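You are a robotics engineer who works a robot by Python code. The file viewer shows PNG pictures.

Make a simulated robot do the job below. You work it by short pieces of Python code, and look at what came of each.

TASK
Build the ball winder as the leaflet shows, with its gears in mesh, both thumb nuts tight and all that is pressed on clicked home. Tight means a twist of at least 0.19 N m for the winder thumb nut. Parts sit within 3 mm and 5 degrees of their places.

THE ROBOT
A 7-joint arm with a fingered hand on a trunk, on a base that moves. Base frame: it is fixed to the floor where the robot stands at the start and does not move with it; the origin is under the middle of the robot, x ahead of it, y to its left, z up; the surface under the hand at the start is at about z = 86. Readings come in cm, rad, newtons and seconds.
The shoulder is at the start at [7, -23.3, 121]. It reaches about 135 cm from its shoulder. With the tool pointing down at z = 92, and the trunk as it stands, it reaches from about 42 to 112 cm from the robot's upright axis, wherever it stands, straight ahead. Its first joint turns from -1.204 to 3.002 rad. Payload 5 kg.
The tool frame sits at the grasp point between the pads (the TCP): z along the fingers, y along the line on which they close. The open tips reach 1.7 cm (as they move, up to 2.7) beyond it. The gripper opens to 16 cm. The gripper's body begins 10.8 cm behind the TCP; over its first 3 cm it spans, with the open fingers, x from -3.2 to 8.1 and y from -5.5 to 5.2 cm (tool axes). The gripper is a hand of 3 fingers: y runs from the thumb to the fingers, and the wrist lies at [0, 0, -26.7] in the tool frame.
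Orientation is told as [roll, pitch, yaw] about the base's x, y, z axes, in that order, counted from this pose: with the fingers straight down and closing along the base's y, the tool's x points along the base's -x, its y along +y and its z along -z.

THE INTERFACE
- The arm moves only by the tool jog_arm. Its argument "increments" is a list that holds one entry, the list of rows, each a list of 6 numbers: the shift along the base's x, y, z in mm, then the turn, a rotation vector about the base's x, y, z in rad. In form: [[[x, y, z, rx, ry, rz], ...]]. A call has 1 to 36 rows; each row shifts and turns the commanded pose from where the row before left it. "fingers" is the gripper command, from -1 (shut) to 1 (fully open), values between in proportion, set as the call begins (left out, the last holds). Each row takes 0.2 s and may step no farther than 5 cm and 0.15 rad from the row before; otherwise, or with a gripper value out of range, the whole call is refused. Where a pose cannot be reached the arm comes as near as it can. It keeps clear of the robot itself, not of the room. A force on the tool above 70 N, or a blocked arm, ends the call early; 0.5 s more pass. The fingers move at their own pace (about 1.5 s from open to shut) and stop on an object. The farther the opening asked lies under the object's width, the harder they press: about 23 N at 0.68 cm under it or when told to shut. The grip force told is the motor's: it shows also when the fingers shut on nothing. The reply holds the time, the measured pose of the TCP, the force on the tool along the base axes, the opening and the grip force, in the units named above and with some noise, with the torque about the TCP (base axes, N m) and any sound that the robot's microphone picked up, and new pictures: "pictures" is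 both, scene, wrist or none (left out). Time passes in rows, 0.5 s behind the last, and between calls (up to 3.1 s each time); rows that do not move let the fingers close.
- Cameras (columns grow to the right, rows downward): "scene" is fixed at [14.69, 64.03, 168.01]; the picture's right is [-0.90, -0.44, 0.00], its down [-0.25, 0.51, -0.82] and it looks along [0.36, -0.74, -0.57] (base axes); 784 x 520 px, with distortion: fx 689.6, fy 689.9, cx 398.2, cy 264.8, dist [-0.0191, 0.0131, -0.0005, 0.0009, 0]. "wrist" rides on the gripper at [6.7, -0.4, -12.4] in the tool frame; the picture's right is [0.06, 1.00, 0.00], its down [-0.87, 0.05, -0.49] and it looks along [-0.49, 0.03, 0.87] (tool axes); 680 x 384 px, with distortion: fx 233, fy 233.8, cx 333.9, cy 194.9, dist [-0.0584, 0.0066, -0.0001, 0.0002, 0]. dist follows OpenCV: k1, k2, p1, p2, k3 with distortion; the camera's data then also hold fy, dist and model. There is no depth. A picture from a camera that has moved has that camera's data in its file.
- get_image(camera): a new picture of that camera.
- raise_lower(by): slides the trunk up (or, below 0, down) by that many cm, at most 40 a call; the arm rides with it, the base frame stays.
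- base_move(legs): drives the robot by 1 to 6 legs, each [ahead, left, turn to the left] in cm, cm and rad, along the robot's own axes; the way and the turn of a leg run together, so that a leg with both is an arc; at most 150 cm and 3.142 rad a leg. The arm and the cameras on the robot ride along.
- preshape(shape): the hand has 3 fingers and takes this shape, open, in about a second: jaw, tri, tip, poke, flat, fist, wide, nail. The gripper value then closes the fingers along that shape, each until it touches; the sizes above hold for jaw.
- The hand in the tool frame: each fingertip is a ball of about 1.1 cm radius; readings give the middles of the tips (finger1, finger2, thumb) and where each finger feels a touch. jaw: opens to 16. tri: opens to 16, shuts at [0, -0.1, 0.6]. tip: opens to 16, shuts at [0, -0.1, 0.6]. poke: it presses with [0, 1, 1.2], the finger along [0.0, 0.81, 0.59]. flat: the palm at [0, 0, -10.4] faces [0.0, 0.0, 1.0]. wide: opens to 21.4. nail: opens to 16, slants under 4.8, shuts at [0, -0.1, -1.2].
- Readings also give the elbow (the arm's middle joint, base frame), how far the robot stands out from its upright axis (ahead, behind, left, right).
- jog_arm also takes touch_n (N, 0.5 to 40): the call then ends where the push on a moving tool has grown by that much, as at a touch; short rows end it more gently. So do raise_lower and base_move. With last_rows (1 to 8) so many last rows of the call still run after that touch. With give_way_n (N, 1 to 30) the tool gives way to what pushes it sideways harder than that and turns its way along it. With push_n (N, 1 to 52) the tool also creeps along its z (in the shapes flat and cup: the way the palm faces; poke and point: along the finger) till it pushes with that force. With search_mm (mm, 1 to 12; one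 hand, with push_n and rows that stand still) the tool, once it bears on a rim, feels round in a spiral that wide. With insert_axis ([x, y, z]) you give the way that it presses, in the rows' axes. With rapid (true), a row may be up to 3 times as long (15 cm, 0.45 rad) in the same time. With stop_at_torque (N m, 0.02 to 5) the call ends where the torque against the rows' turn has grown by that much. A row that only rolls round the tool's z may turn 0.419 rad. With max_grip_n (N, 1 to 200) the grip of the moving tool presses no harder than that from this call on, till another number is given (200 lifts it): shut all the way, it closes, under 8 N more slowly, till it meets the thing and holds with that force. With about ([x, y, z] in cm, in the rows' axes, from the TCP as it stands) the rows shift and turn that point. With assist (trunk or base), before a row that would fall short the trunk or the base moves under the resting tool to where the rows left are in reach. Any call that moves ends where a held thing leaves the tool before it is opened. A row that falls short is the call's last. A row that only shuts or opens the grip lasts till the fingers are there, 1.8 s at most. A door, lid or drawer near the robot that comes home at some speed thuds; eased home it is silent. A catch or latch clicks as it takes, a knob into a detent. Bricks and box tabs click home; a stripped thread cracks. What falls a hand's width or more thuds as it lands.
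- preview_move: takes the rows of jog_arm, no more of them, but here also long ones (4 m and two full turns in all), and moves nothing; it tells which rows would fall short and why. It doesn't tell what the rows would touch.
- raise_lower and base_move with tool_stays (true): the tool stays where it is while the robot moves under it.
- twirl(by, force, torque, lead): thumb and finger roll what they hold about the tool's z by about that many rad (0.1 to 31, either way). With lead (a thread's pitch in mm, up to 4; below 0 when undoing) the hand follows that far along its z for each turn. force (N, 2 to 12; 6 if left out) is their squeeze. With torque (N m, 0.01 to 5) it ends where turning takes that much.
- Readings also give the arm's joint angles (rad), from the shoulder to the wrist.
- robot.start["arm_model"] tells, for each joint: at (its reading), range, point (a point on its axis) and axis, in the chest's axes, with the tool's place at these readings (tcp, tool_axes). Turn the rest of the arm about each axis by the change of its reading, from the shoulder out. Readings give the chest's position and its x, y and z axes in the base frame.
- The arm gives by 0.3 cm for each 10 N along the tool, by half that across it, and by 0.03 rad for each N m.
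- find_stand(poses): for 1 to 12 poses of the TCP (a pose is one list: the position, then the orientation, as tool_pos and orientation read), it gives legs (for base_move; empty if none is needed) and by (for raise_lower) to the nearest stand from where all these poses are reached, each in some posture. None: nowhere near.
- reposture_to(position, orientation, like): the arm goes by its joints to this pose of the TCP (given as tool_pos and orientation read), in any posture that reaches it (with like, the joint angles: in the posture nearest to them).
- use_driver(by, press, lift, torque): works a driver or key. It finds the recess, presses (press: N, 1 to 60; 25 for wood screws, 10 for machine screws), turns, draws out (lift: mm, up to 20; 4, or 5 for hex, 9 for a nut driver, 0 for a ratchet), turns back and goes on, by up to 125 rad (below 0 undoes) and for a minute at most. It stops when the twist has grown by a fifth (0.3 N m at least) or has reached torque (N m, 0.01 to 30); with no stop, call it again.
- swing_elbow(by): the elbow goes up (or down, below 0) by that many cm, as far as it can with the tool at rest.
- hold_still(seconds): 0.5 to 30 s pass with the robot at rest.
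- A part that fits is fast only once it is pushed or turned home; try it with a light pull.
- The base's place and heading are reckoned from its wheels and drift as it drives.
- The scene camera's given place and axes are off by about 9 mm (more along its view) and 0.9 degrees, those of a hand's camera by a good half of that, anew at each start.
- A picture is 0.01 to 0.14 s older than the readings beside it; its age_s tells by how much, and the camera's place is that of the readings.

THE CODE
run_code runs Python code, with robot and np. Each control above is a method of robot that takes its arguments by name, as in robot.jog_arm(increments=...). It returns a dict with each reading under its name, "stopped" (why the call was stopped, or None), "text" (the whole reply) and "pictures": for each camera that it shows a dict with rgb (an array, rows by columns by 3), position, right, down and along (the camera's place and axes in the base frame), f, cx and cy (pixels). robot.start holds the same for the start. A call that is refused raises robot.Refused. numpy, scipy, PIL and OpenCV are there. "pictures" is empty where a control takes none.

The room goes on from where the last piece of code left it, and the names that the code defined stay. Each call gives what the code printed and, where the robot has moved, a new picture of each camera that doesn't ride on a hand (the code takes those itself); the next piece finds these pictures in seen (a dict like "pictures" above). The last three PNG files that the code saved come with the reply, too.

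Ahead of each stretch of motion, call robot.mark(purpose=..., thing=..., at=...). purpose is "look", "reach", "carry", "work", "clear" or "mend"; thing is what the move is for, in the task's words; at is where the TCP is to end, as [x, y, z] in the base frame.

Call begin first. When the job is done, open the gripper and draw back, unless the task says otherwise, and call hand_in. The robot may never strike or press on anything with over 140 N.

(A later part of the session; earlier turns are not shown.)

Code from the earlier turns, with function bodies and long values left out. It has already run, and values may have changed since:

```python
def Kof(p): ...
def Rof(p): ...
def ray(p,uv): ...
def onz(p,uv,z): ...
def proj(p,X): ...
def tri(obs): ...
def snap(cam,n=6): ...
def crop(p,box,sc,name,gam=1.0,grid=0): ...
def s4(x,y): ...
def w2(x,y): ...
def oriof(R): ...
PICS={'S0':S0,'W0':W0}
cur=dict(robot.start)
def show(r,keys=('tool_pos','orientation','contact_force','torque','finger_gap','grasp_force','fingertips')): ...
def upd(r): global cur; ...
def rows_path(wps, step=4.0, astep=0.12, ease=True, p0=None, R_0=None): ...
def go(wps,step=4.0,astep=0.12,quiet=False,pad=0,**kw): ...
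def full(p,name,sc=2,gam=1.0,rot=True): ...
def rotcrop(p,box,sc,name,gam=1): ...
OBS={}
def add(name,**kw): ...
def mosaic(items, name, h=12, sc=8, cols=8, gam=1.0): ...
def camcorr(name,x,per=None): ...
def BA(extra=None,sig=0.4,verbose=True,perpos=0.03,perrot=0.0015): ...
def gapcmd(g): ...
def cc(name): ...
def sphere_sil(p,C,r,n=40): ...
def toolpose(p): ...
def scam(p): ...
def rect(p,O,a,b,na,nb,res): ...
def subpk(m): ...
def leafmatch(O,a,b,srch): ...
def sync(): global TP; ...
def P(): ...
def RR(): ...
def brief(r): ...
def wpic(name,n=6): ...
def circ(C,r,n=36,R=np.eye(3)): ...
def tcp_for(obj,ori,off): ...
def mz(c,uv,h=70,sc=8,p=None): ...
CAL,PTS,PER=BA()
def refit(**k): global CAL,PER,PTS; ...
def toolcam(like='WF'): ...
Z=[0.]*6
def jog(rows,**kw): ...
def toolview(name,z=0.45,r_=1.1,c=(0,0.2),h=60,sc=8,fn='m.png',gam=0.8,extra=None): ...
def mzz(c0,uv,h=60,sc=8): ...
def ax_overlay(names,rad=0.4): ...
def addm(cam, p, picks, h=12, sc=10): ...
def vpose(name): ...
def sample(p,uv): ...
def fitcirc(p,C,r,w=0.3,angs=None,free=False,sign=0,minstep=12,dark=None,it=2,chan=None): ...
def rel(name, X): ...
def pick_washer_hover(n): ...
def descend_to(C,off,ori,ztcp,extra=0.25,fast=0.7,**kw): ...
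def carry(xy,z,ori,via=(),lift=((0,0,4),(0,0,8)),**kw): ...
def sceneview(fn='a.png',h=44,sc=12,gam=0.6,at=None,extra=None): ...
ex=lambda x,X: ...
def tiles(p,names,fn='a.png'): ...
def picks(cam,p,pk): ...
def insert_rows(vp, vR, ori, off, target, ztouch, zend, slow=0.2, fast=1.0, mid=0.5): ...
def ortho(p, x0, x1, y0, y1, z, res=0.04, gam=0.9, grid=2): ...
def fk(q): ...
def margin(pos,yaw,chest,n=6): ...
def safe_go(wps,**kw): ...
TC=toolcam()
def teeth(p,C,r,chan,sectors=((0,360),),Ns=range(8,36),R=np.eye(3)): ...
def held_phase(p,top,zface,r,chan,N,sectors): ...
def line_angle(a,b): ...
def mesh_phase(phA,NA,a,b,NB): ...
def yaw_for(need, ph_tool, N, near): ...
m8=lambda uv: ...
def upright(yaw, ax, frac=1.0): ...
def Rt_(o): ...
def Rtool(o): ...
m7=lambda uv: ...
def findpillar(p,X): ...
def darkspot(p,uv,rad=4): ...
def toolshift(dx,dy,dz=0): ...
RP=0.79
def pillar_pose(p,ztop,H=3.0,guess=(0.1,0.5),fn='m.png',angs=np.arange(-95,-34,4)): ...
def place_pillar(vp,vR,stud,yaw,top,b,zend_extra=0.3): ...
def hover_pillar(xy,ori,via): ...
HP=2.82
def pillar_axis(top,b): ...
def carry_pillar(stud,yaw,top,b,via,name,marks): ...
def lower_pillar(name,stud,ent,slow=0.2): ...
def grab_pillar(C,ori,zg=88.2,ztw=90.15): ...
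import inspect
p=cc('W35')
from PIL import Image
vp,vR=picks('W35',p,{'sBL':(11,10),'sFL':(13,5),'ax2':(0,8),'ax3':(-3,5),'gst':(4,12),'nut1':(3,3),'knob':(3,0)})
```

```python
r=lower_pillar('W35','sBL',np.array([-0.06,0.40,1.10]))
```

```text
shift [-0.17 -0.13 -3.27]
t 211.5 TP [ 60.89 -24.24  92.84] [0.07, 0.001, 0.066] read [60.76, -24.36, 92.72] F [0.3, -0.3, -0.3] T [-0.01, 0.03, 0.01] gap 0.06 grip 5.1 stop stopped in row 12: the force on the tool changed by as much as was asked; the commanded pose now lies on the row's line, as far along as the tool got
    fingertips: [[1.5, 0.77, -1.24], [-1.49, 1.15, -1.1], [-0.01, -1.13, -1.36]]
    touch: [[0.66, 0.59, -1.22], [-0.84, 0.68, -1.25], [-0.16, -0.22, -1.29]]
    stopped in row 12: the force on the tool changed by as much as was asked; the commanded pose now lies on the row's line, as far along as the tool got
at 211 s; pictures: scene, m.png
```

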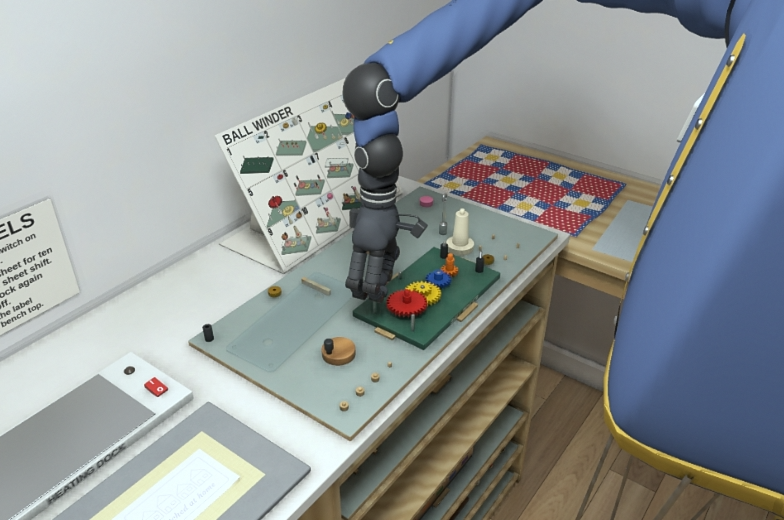

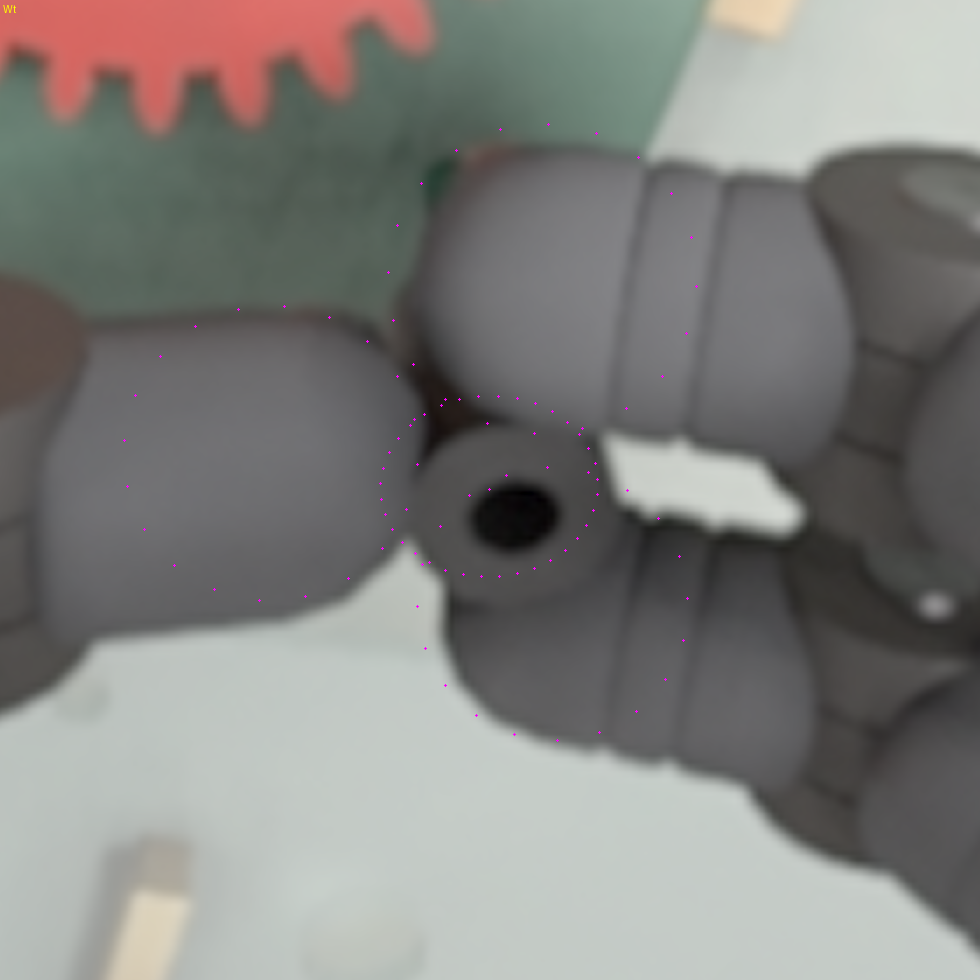

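```python
S=sceneview(at=PTS['sBL']+[0,0,-1],h=30,sc=16,gam=0.5,extra=np.array([PTS['sBL'],[*PTS['sBL'][:2],88.58]]))
p=wpic('W36',12); q=dict(TC); q['rgb']=p['rgb']
uv=darkspot(q,proj(q,[-0.3,0.64,-1.72])[0],rad=7); print(uv,[onz(q,uv,z) for z in (-1.72,-2.2,-2.7,-3.2)])
mosaic([(q,uv,'now',np.vstack([proj(q,circ(onz(q,uv,-1.72),RP)),[uv]])),(dict(TC,rgb=PICS['W35']['rgb']),uv,'before',np.vstack([proj(q,circ([-0.08,0.64,-1.72],RP))]))],'m.png',h=36,sc=10,gam=0.45)
tiles(p,['sFL','ax2','ax3','gst','nut1','knob','ax4','bFL','bBL'],fn='b.png')
```

```text
[344.45 215.77] [array([-0.23,  0.71, -1.72]), array([ 0.1 ,  0.66, -2.2 ]), array([ 0.45,  0.61, -2.7 ]), array([ 0.8 ,  0.56, -3.2 ])]
['sFL', 'ax2', 'ax3', 'gst', 'nut1', 'knob', 'bBL']
at 211 s; pictures: a.png, m.png, b.png
```

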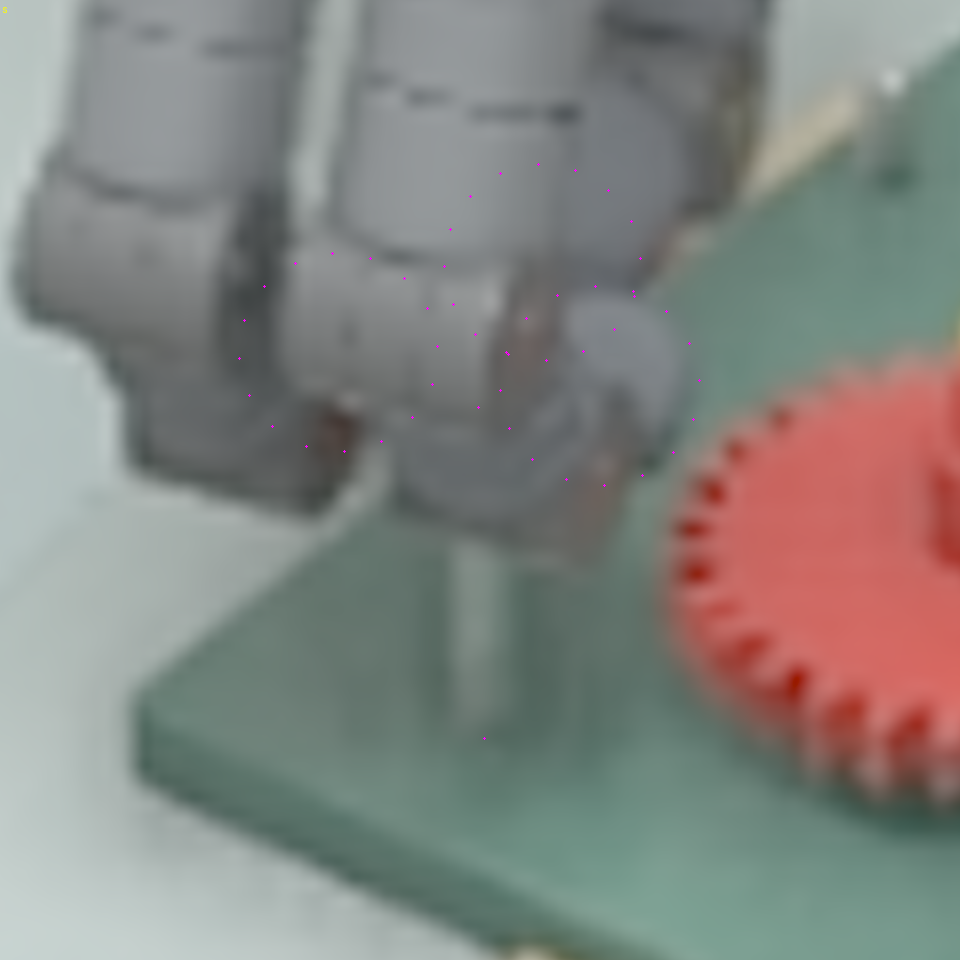

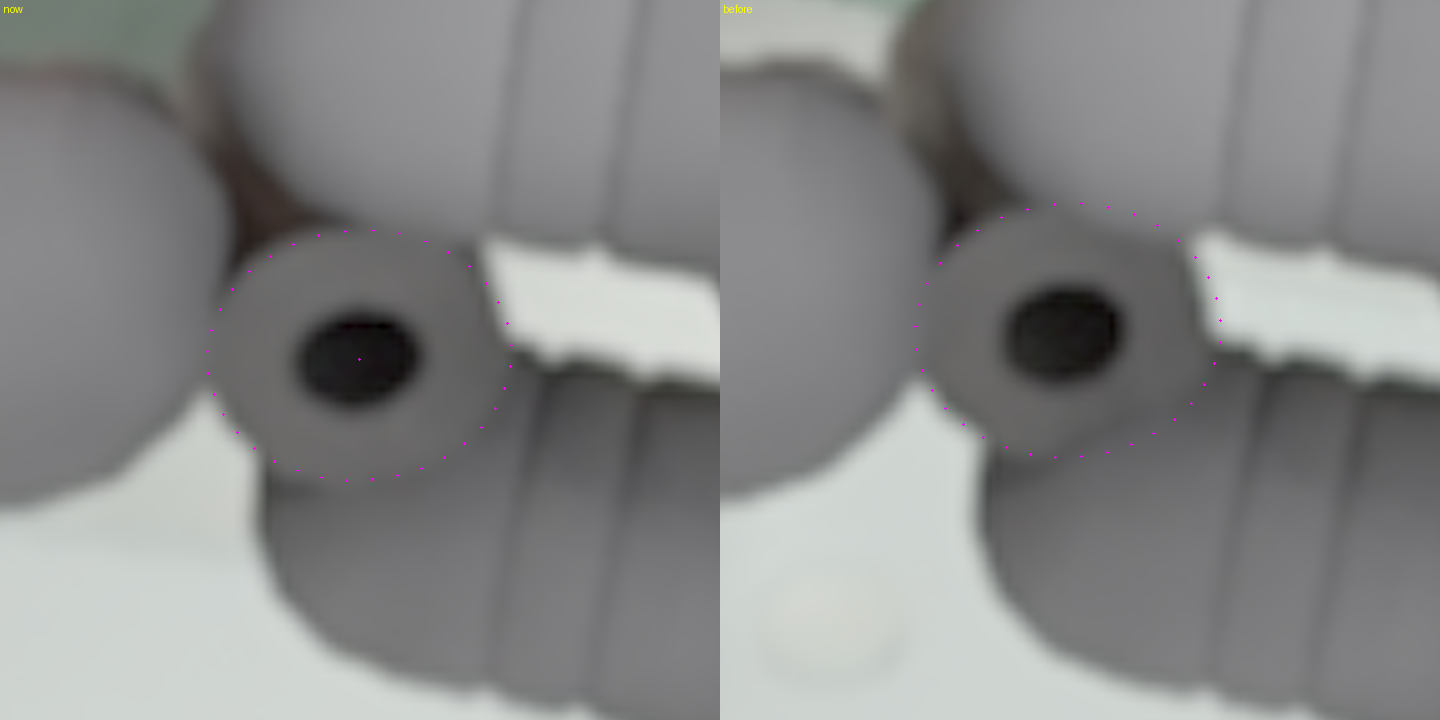

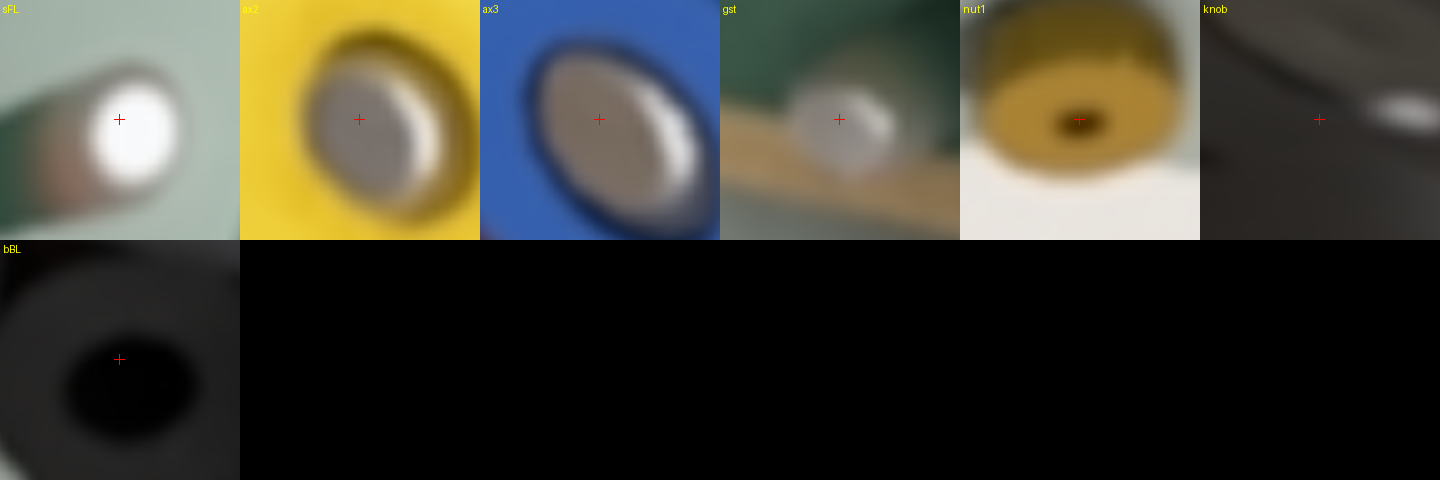

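```python
vp,vR=picks('W36',p,{'sFL':(14,13),'ax2':(3,10),'ax3':(0,12),'gst':(3,11),'nut1':(2,4)})
print(vp,oriof(vR))
for z in (-1.72,-1.9,-2.0,-2.1):
    t=onz(q,uv,z); print(z,t,vp+vR@t, vp+vR@np.array([-0.06,0.40,z+2.82]))
print(PTS['sBL'])
r=upd(robot.hold_still(seconds=0.5)) if False else None
print(cur['force'],cur['torque'])
```

```text
W36 res {'sFL': [-0.1, -0.0], 'ax2': [0.1, 0.1], 'ax3': [0.0, -0.1], 'gst': [-0.0, -0.0], 'nut1': [0.1, 0.1]}
[ 60.85 -24.27  92.79] [0.07 0.   0.07]
-1.72 [-0.23  0.71 -1.72] [ 61.04 -23.67  94.55] [ 60.88 -23.79  91.72]
-1.9 [-0.11  0.69 -1.9 ] [ 60.92 -23.71  94.73] [ 60.88 -23.8   91.9 ]
-2.0 [-0.04  0.68 -2.  ] [ 60.85 -23.73  94.83] [ 60.88 -23.81  92.  ]
-2.1 [ 0.03  0.67 -2.1 ] [ 60.78 -23.75  94.93] [ 60.88 -23.82  92.1 ]
[ 60.92 -23.72  93.27]
Traceback (most recent call last):
  File "code93", line 7, in <module>
    print(cur['force'],cur['torque'])
          ~~~^^^^^^^^^
KeyError: 'force'
at 211 s; pictures: none, as the robot has not moved
```

```python
print(cur.keys())
rows=[[0.3,0.8,0,0,0,0]]+[[0,0,-2,0,0,0]]*3+[[0,0,-5,0,0,0]]*6
r=jog(rows,touch_n=4)
toolview('Wt',z=-1.9,r_=0.8,c=(-0.1,0.68),h=70,sc=7,fn='m.png',gam=0.6)
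```

```text
dict_keys(['stopped', 'text', 'clock', 'tool_pos', 'orientation', 'contact_force', 'torque', 'finger_gap', 'grasp_force', 'shape', 'fingertips', 'touch', 'joint angles', 'elbow', "joints allow a turn about the tool's z of", 'trunk travel left (down, up)', 'robot x, y, heading', 'stands out', 'chest position', 'chest axes', 'stopped in row 12', 'pictures'])
t 214.3 TP [ 60.77 -24.34  89.46] [0.07, 0.001, 0.067] read [60.71, -24.31, 89.49] F [0.6, 2.3, 1.7] T [-0.02, 0.03, -0.02] gap 0.07 grip 5.8 stop stopped in row 10: the force on the tool changed by as much as was asked; the commanded pose now lies on the row's line, as far along as the tool got
    fingertips: [[1.5, 0.77, -1.24], [-1.48, 1.09, -1.18], [-0.01, -1.13, -1.36]]
    touch: [[1.05, 0.45, -1.15], [-0.78, 0.61, -1.24], [-0.21, -0.24, -1.49]]
    stopped in row 10: the force on the tool changed by as much as was asked; the commanded pose now lies on the row's line, as far along as the tool got
at 214 s; pictures: scene, m.png
```

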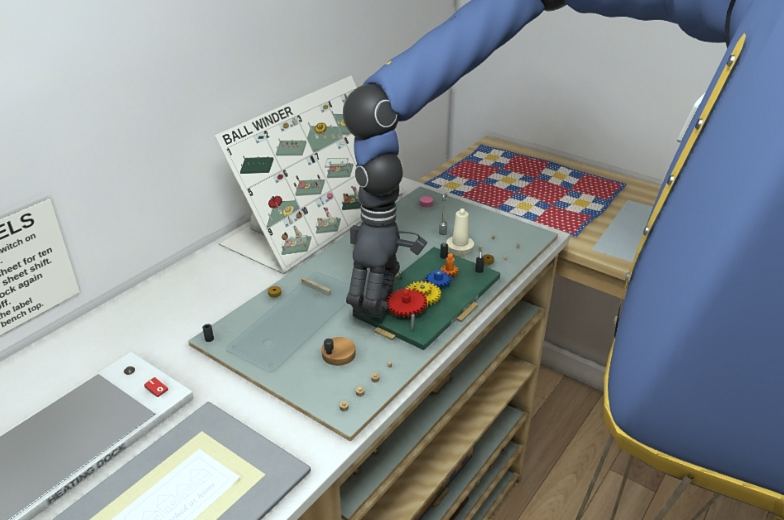

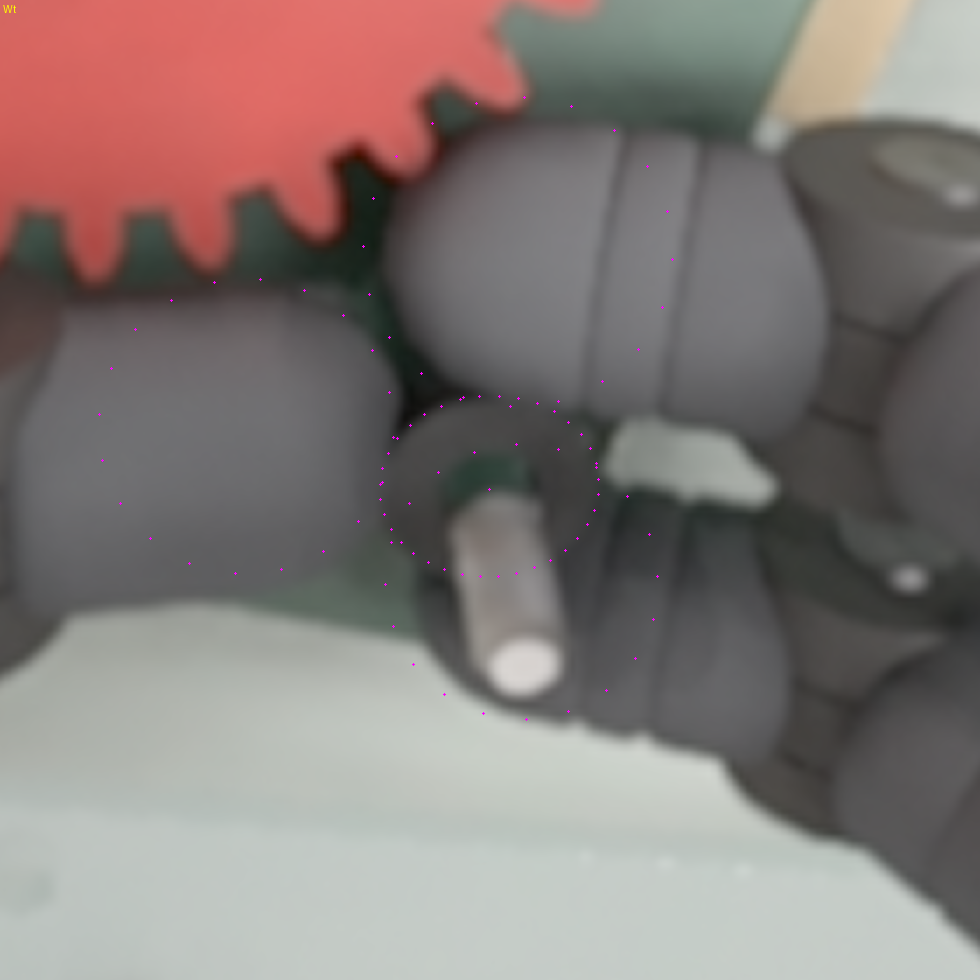

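```python
robot.mark(purpose='clear',thing='black pillar',at=[60.8,-24.3,95.0])
r=jog([[0,0,0.5,0,0,0],Z],fingers=gapcmd(2.3),max_grip_n=200)
O4=[0,0,np.radians(-24)]
print(PTS['blk4'])
C=hover_pillar(PTS['blk4'][:2],O4,lambda p0,g:[(p0+[0,0,2.5],None),(p0+[0,0,5.3],None),(p0+[2.5,2,6.3],None),(g+[-2,-1.5,6.5],O4)])
```

```text
t 215.8 TP [ 60.76 -24.31  89.49] [0.07, 0.001, 0.067] read [60.7, -24.28, 89.51] F [-0.3, 0.1, 0.5] T [0.0, -0.01, 0.0] gap 2.34 grip 0.0 stop None
    fingertips: [[1.54, 2.19, -1.13], [-1.56, 2.17, -1.2], [-0.02, -2.33, -1.35]]
[84.42 -5.84 90.23]
t 218.4 TP [84.24 -6.16 92.26] [-0.009, 0.001, -0.419] read [84.24, -6.01, 92.34] F [-0.9, 0.4, -0.6] T [-0.01, -0.04, 0.0] gap 2.32 grip 0.0 stop None
    fingertips: [[1.54, 2.19, -1.13], [-1.56, 2.17, -1.2], [-0.02, -2.33, -1.35]]
[84.52 -5.82 90.  ]
at 218 s; pictures: scene, m.png
```

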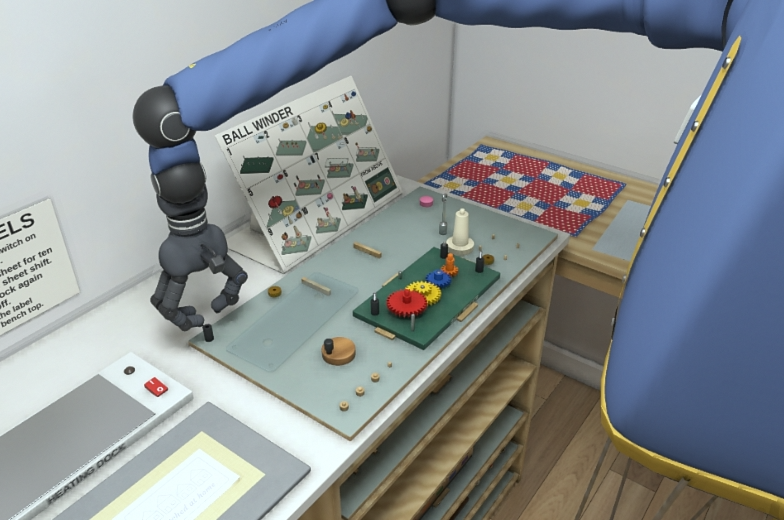

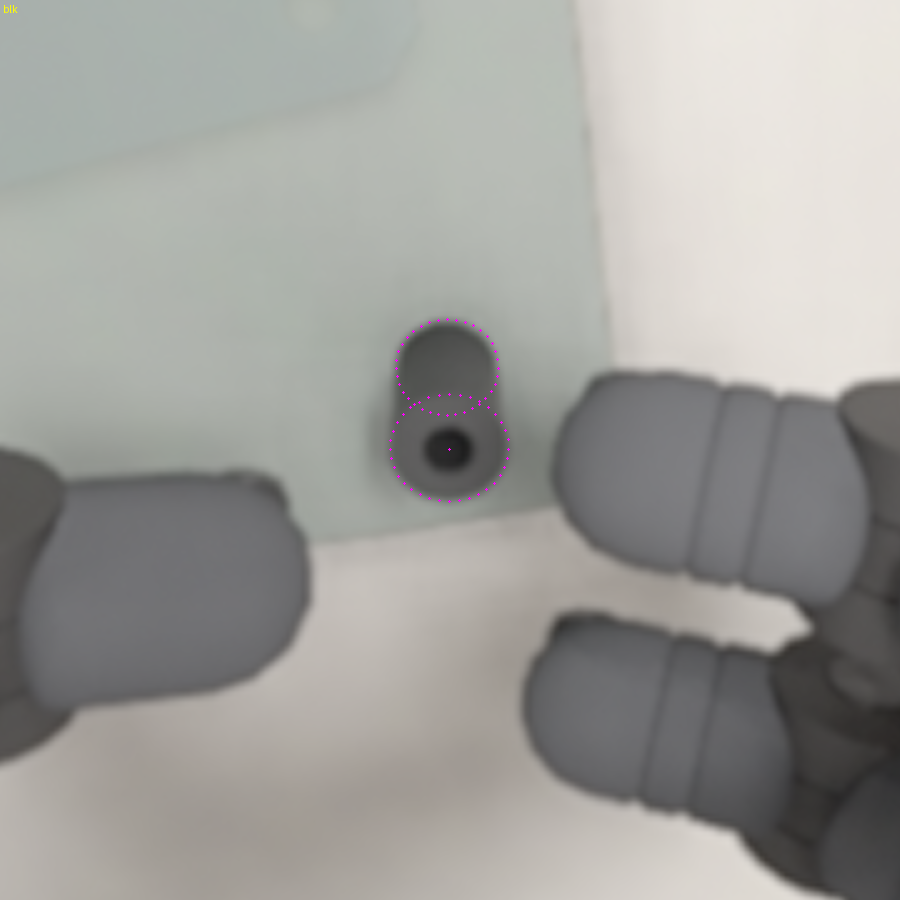

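```python
ztop,top,b=grab_pillar(C,O4,zg=88.15,ztw=90.0)
```

```text
t 220.6 TP [84.48 -6.04 88.2 ] [-0.001, -0.006, -0.417] read [84.49, -6.04, 88.05] F [0.6, 0.4, 0.2] T [0.04, -0.01, -0.02] gap 2.32 grip 0.0 stop None
    fingertips: [[1.54, 2.19, -1.13], [-1.56, 2.17, -1.2], [-0.02, -2.33, -1.35]]
top [ 0.05  0.26 -1.87]
t 222.8 TP [84.46 -6.07 88.2 ] [0.0, -0.006, -0.417] read [84.46, -6.08, 88.04] F [0.5, 0.2, -0.2] T [-0.01, 0.0, 0.0] gap 0.17 grip 4.6 stop None
    mean force: [-0.35, -0.15, 0.39]
    fingertips: [[1.57, 1.08, -1.12], [-1.48, 0.83, -1.2], [0.01, -1.41, -1.32]]
    touch: [[0.73, 0.61, -1.17], [-0.64, 0.8, -1.22], [0.16, -0.37, -1.31]]
t 223.8 TP [84.53 -6.03 90.18] [0.004, -0.007, -0.417] read [84.43, -6.18, 90.19] F [0.0, 0.2, -0.6] T [-0.03, -0.03, 0.02] gap 0.17 grip 3.7 stop None
    fingertips: [[1.57, 1.08, -1.12], [-1.48, 0.83, -1.2], [0.01, -1.41, -1.32]]
    touch: [[0.8, 0.65, -1.17], [-0.58, 0.72, -1.13], [0.26, -0.44, -1.22]]
top [ 0.04  0.49 -1.87] bot [-0.05  0.33  0.95] 16 0.006
at 224 s; pictures: scene, b.png
```

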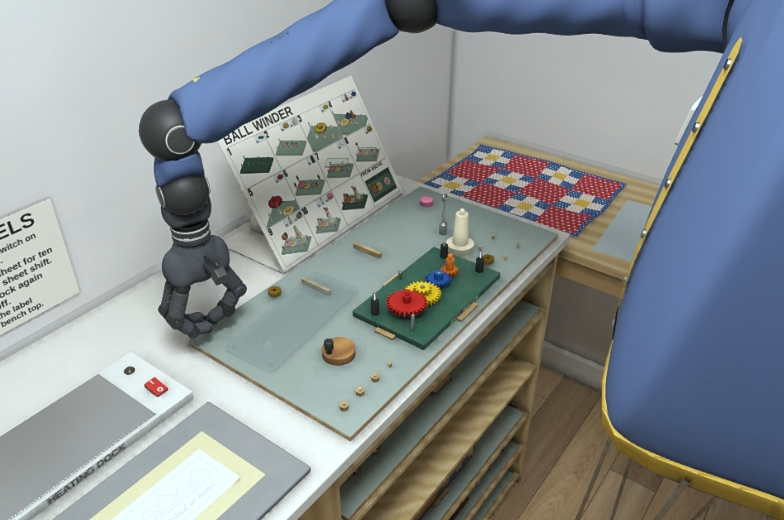

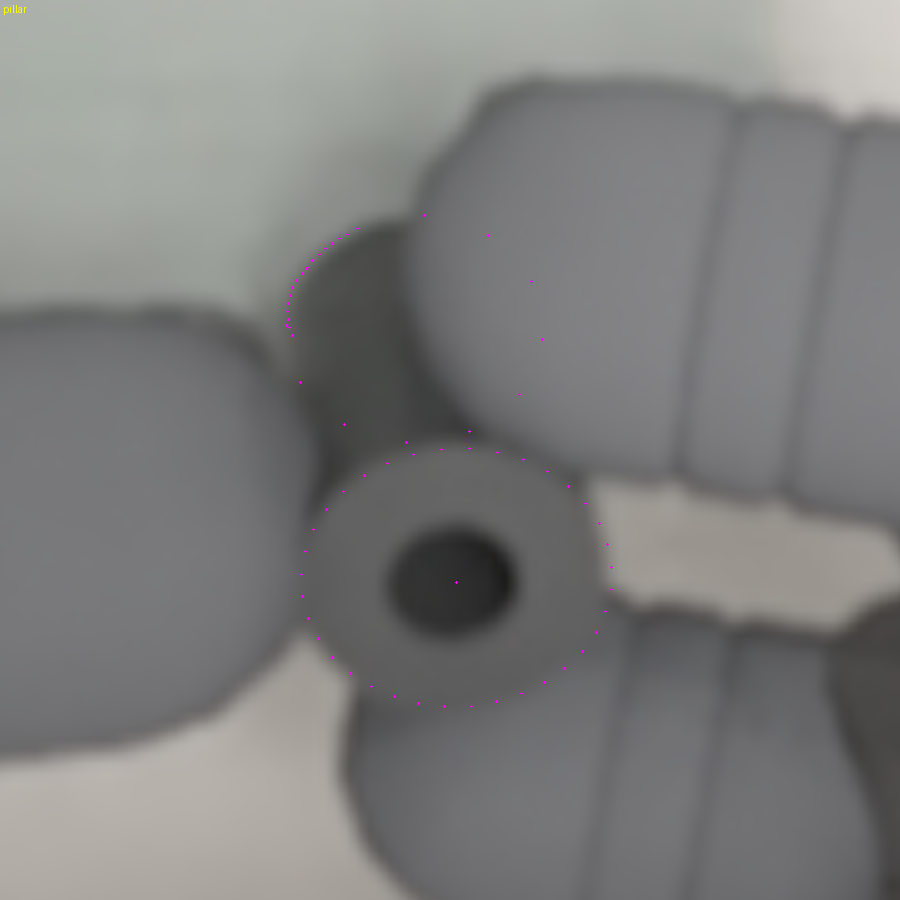

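```python
OBS.pop('blk4',None)
p,RO,top,b=carry_pillar('sFL',np.radians(-24),top,b,lambda p0,h,R:[(p0+[-1.5,-0.8,3.5],None),(p0+[-7,-3.5,6.6],None),(h+[3,1.5,0.6],R)],'W37',['sFL','sBL','ax1','ax2','ax3','ax4','gst','nut1','knob','bFL'])
```

```text
t 226.9 TP [ 52.5  -22.56  96.37] [0.055, 0.022, -0.422] read [52.39, -22.47, 96.27] F [-0.2, -0.2, 0.5] T [0.01, 0.02, -0.02] gap 0.08 grip 4.0 stop None
    fingertips: [[1.57, 1.08, -1.12], [-1.48, 0.83, -1.2], [0.01, -1.41, -1.32]]
    touch: [[0.76, 0.6, -1.1], [-0.62, 0.69, -1.2], [0.21, -0.37, -1.32]]
top [ 0.04  0.48 -1.87] bot [0.07 0.54 0.95] 16 0.01
['sFL', 'sBL', 'ax1', 'ax2', 'ax3', 'ax4', 'gst', 'nut1', 'knob', 'bFL']
at 227 s; pictures: scene, m.png, a.png
```

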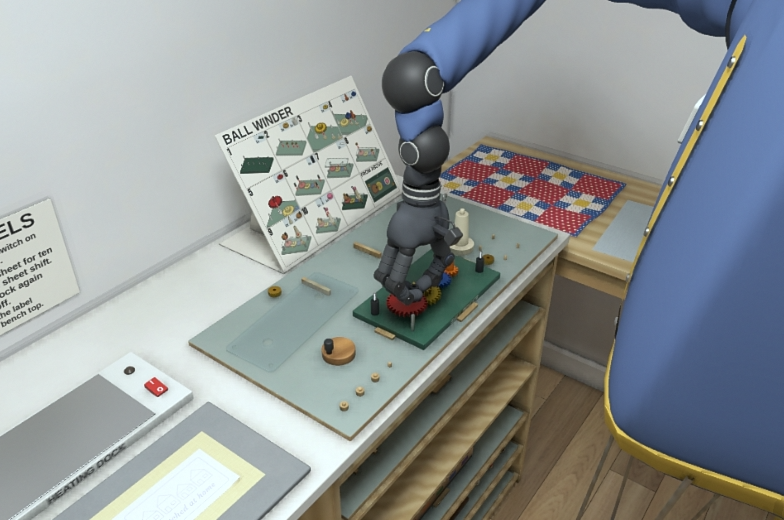

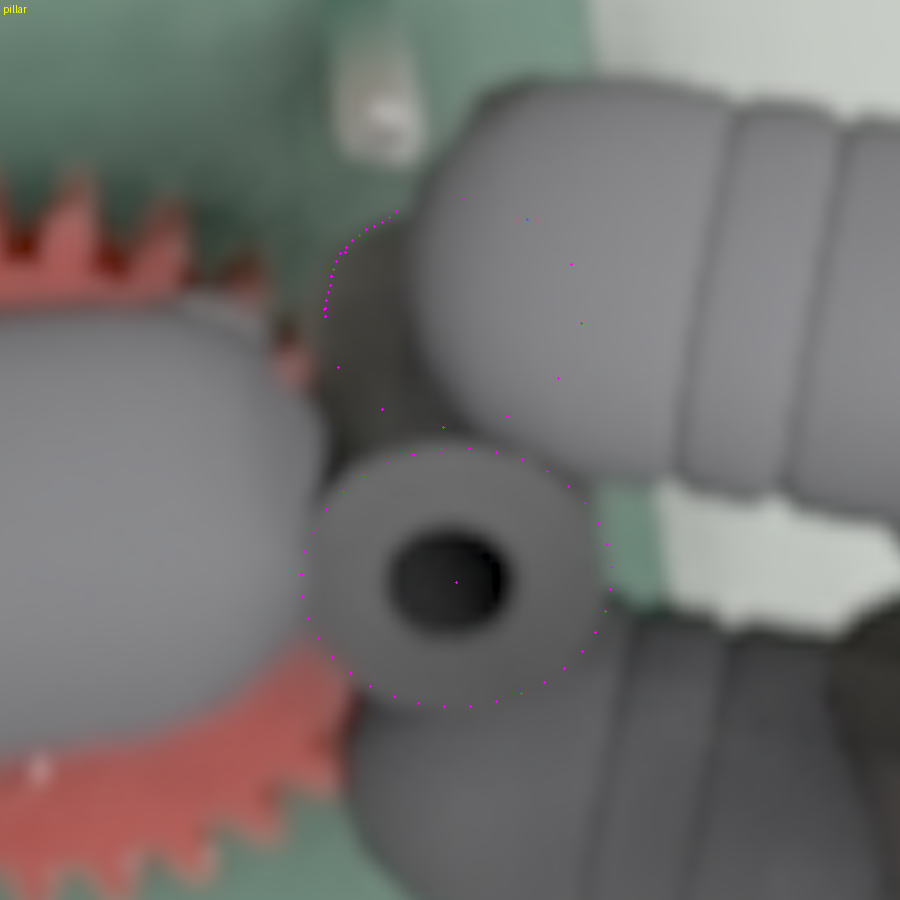

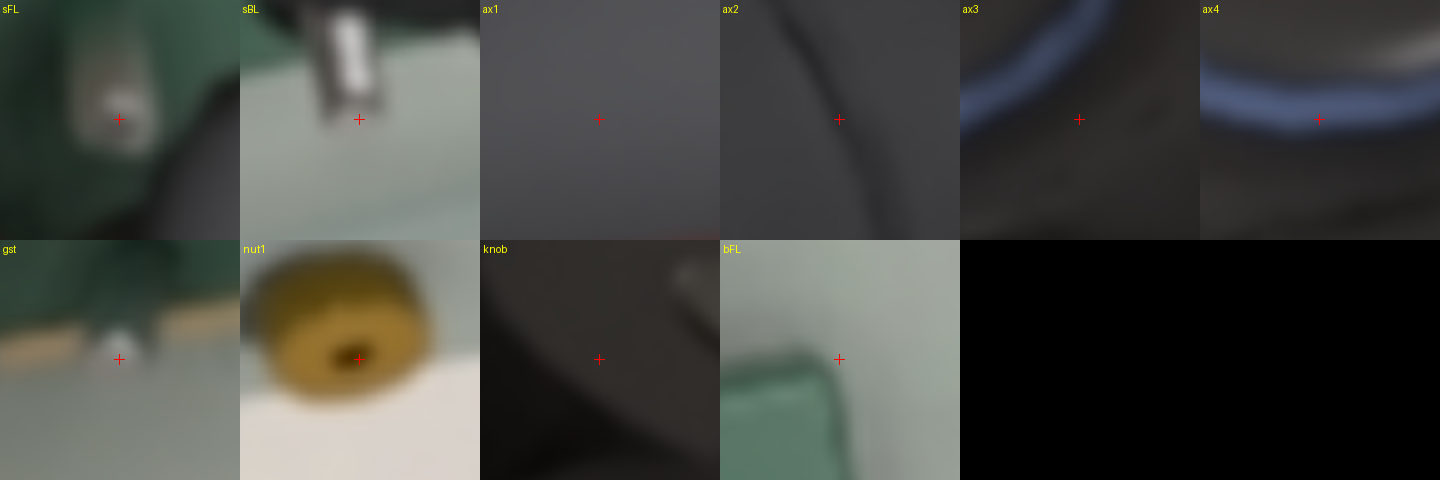

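```python
vp,vR=picks('W37',p,{'sFL':(-1,-1),'sBL':(-5,-2),'nut1':(-6,-3),'gst':(-1,0)})
ax,ent=pillar_axis(top,b); print(ax,ent)
RO=upright(np.radians(-24),ax,0.5); print(oriof(RO))
X=(onz(cc('W37'),OBS['sFL']['W37'],PTS['sFL'][2])+PTS['sFL'])/2; print(X,PTS['sFL'])
rows=insert_rows(vp,vR,RO,ent,X,PTS['sFL'][2]+ent[2],PTS['sFL'][2]+ent[2]+0.39)
rows=[r_ for r_ in rows if abs(r_[2])>0.2 or abs(r_[0])>0.01]
print(np.round(rows,3))
r=jog(rows)
p=wpic('W38',10); top,b=pillar_pose(p,top[2],H=HP,guess=top[:2]); tiles(p,['sBL','gst','nut1','bFL','bBL','sFR','ax4'])
```

```text
W37 res {'sFL': [-0.1, 0.1], 'sBL': [0.1, 0.0], 'nut1': [0.1, 0.1], 'gst': [-0.1, -0.1]}
[0.01 0.02 1.  ] [0.01 0.53 0.95]
[-0.01 -0.   -0.42]
[ 52.65 -22.22  92.25] [ 52.65 -22.22  92.25]
shift [-0.06 -0.14 -3.2 ]
[[-0.31 -0.7  -9.36 -0.07  0.    0.  ]
 [-0.31 -0.7  -9.36 -0.    0.    0.  ]
 [-0.   -0.   -9.36 -0.    0.    0.  ]]
t 227.9 TP [ 52.29 -22.7   93.75] [-0.008, -0.004, -0.421] read [52.19, -22.66, 93.63] F [-0.4, -0.7, 0.5] T [-0.01, -0.01, -0.07] gap 0.08 grip 3.9 stop None
    fingertips: [[1.57, 1.08, -1.12], [-1.48, 0.83, -1.2], [0.01, -1.41, -1.32]]
    touch: [[0.82, 0.59, -1.16], [-0.6, 0.77, -1.16], [0.23, -0.39, -1.33]]
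top [ 0.05  0.48 -1.87] bot [0.09 0.54 0.95] 8 0.012
['sBL', 'gst', 'nut1', 'bFL', 'bBL', 'sFR', 'ax4']
at 228 s; pictures: scene, m.png, a.png
```

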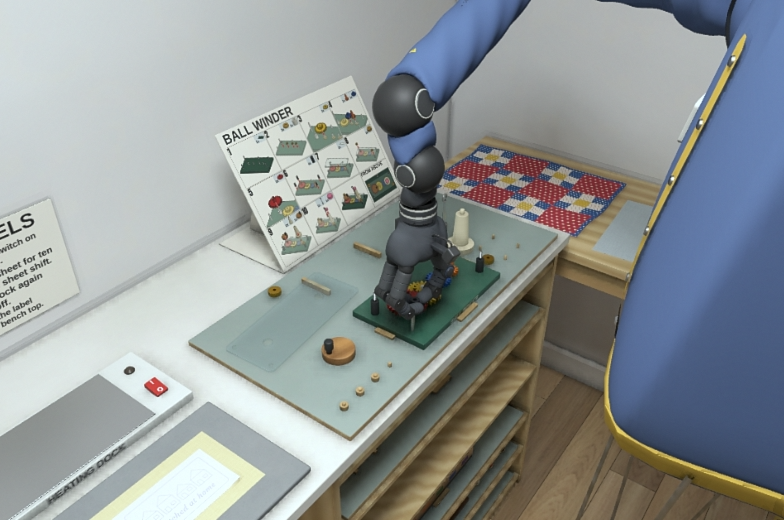

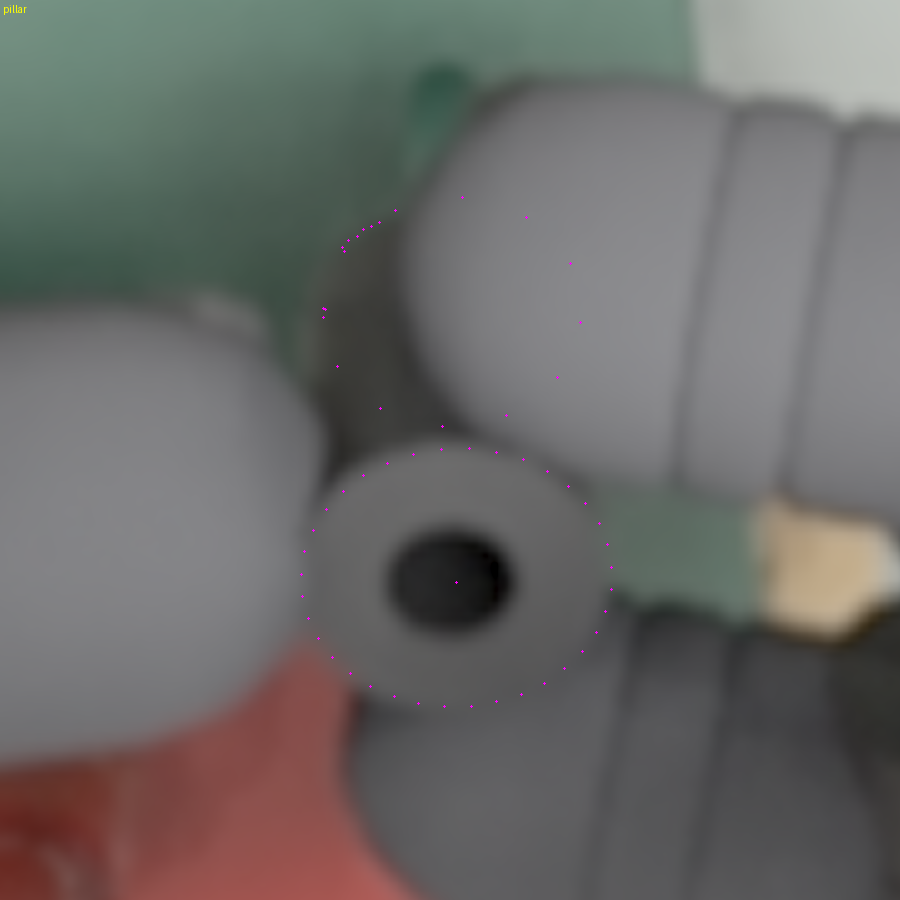

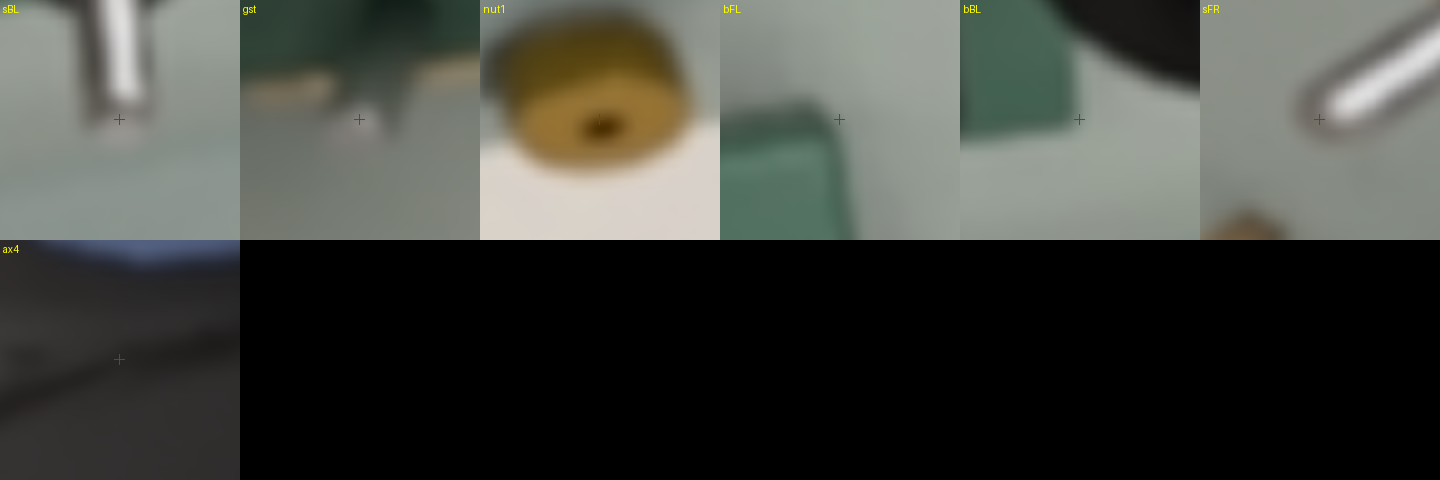

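```python
vp,vR=picks('W38',p,{'sBL':(2,7),'gst':(-3,9),'nut1':(3,8),'sFR':(3,0)})
q=cc('W38'); c0=proj(dict(TC),top+[0,0,1.3])[0]
print('stud base seen',onz(q,mz(c0,(442,95),45,10),88.58),'map',PTS['sFL'])
ent=np.array([0.04,0.53,0.95]); print(vp,vp+vR@ent)
d=PTS['sFL']-(vp+vR@ent); print(d)
```

```text
W38 res {'sBL': [-0.1, 0.0], 'gst': [0.2, -0.2], 'nut1': [-0.1, 0.0], 'sFR': [-0.0, 0.1]}
stud base seen [ 52.69 -22.28  88.58] map [ 52.65 -22.22  92.25]
[ 52.27 -22.71  93.72] [ 52.45 -22.21  92.76]
[ 0.2  -0.01 -0.52]
at 228 s; pictures: none, as the robot has not moved
```

```python
rows=[[2.0,-0.3,-1,0,0,0]]+[[0,0,-2,0,0,0]]*5+[[0,0,-4.9,0,0,0]]*7
r=jog(rows,touch_n=3.5)
toolview('Wt',z=-1.87,r_=0.8,c=(0.05,0.48),h=70,sc=7,fn='m.png',gam=0.6);
```

```text
t 231.2 TP [ 52.54 -22.75  89.4 ] [-0.008, -0.004, -0.422] read [52.45, -22.66, 89.48] F [-0.2, 0.3, -0.8] T [0.01, 0.06, 0.02] gap 0.09 grip 4.4 stop stopped in row 13: the force on the tool changed by as much as was asked; the commanded pose now lies on the row's line, as far along as the tool got
    fingertips: [[1.53, 0.98, -1.3], [-1.48, 0.83, -1.2], [0.01, -1.41, -1.32]]
    touch: [[0.88, 0.61, -1.28], [-0.6, 0.77, -1.2], [0.18, -0.36, -1.34]]
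    stopped in row 13: the force on the tool changed by as much as was asked; the commanded pose now lies on the row's line, as far along as the tool got
at 231 s; pictures: scene, m.png
```

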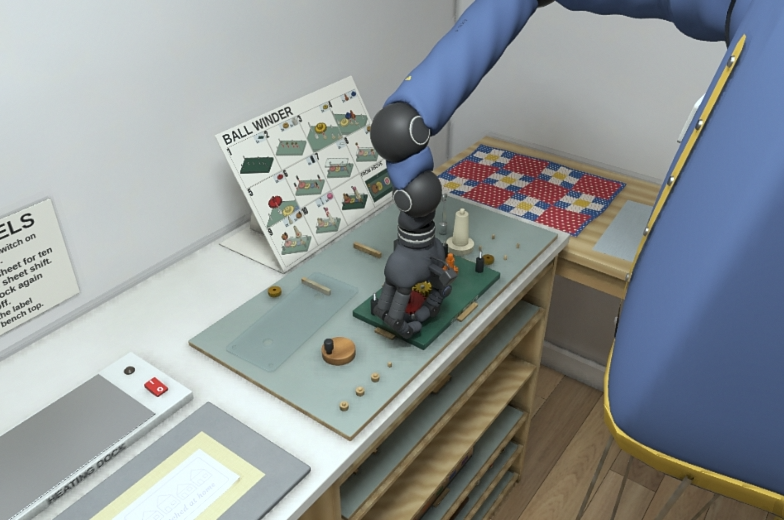

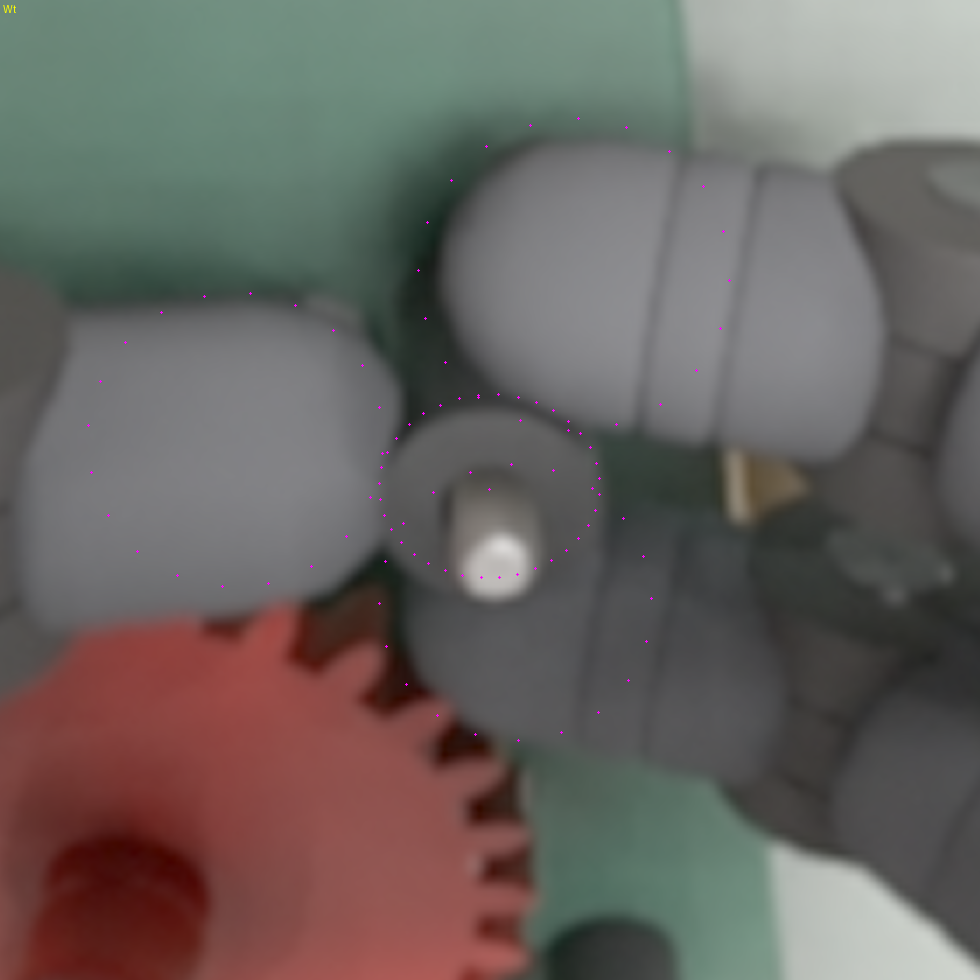

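```python
robot.mark(purpose='clear',thing='black pillar',at=[52.5,-22.7,96.5])
r=jog([[0,0,0.5,0,0,0],Z],fingers=gapcmd(2.3),max_grip_n=200)
p0=P(); go([(p0+[0,0,4.5],None),(p0+[0.8,0.2,7.0],None)])
OC=[0,0,np.radians(85)]
robot.mark(purpose='reach',thing='clear cover',at=[73.3,-20.5,89.8])
safe_go([(np.array([62,-21.5,97.5]),[0,0,np.radians(30)]),(np.array([73.3,-20.5,96.0]),OC)],fingers=gapcmd(13.2),astep=0.14)
p=wpic('W39',16)
full(p,'a.png') if False else None
Image.fromarray(np.clip(p['rgb'],0,255).astype(np.uint8)).resize((1360,768),Image.BICUBIC).save('a.png')
ortho(p,64,84,-33,0,88.0,res=0.03,gam=1.0).save('b.png')
```

```text
t 232.6 TP [ 52.48 -22.64  89.55] [-0.008, -0.003, -0.419] read [52.43, -22.79, 89.57] F [0.4, 0.1, 0.5] T [-0.01, 0.03, 0.01] gap 2.42 grip 0.0 stop None
    fingertips: [[1.47, 2.3, -1.2], [-1.5, 2.33, -1.18], [0.0, -2.35, -1.36]]
t 233.6 TP [ 53.49 -22.45  96.44] [-0.008, -0.003, -0.422] read [53.41, -22.42, 96.35] F [-0.1, 0.0, -0.1] T [0.0, 0.03, 0.0] gap 2.42 grip 0.0 stop None
    fingertips: [[1.47, 2.3, -1.2], [-1.53, 2.24, -1.2], [0.01, -2.29, -1.38]]
t 237.1 TP [ 73.36 -20.65  96.11] [-0.001, -0.005, 1.49] read [73.08, -20.45, 96.02] F [-0.1, 0.3, -0.1] T [0.04, -0.02, 0.01] gap 13.06 grip 0.1 stop None
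    fingertips: [[1.49, 7.6, 0.49], [-1.57, 7.77, 0.63], [0.06, -7.78, 0.46]]
at 237 s; pictures: scene, a.png, b.png
```

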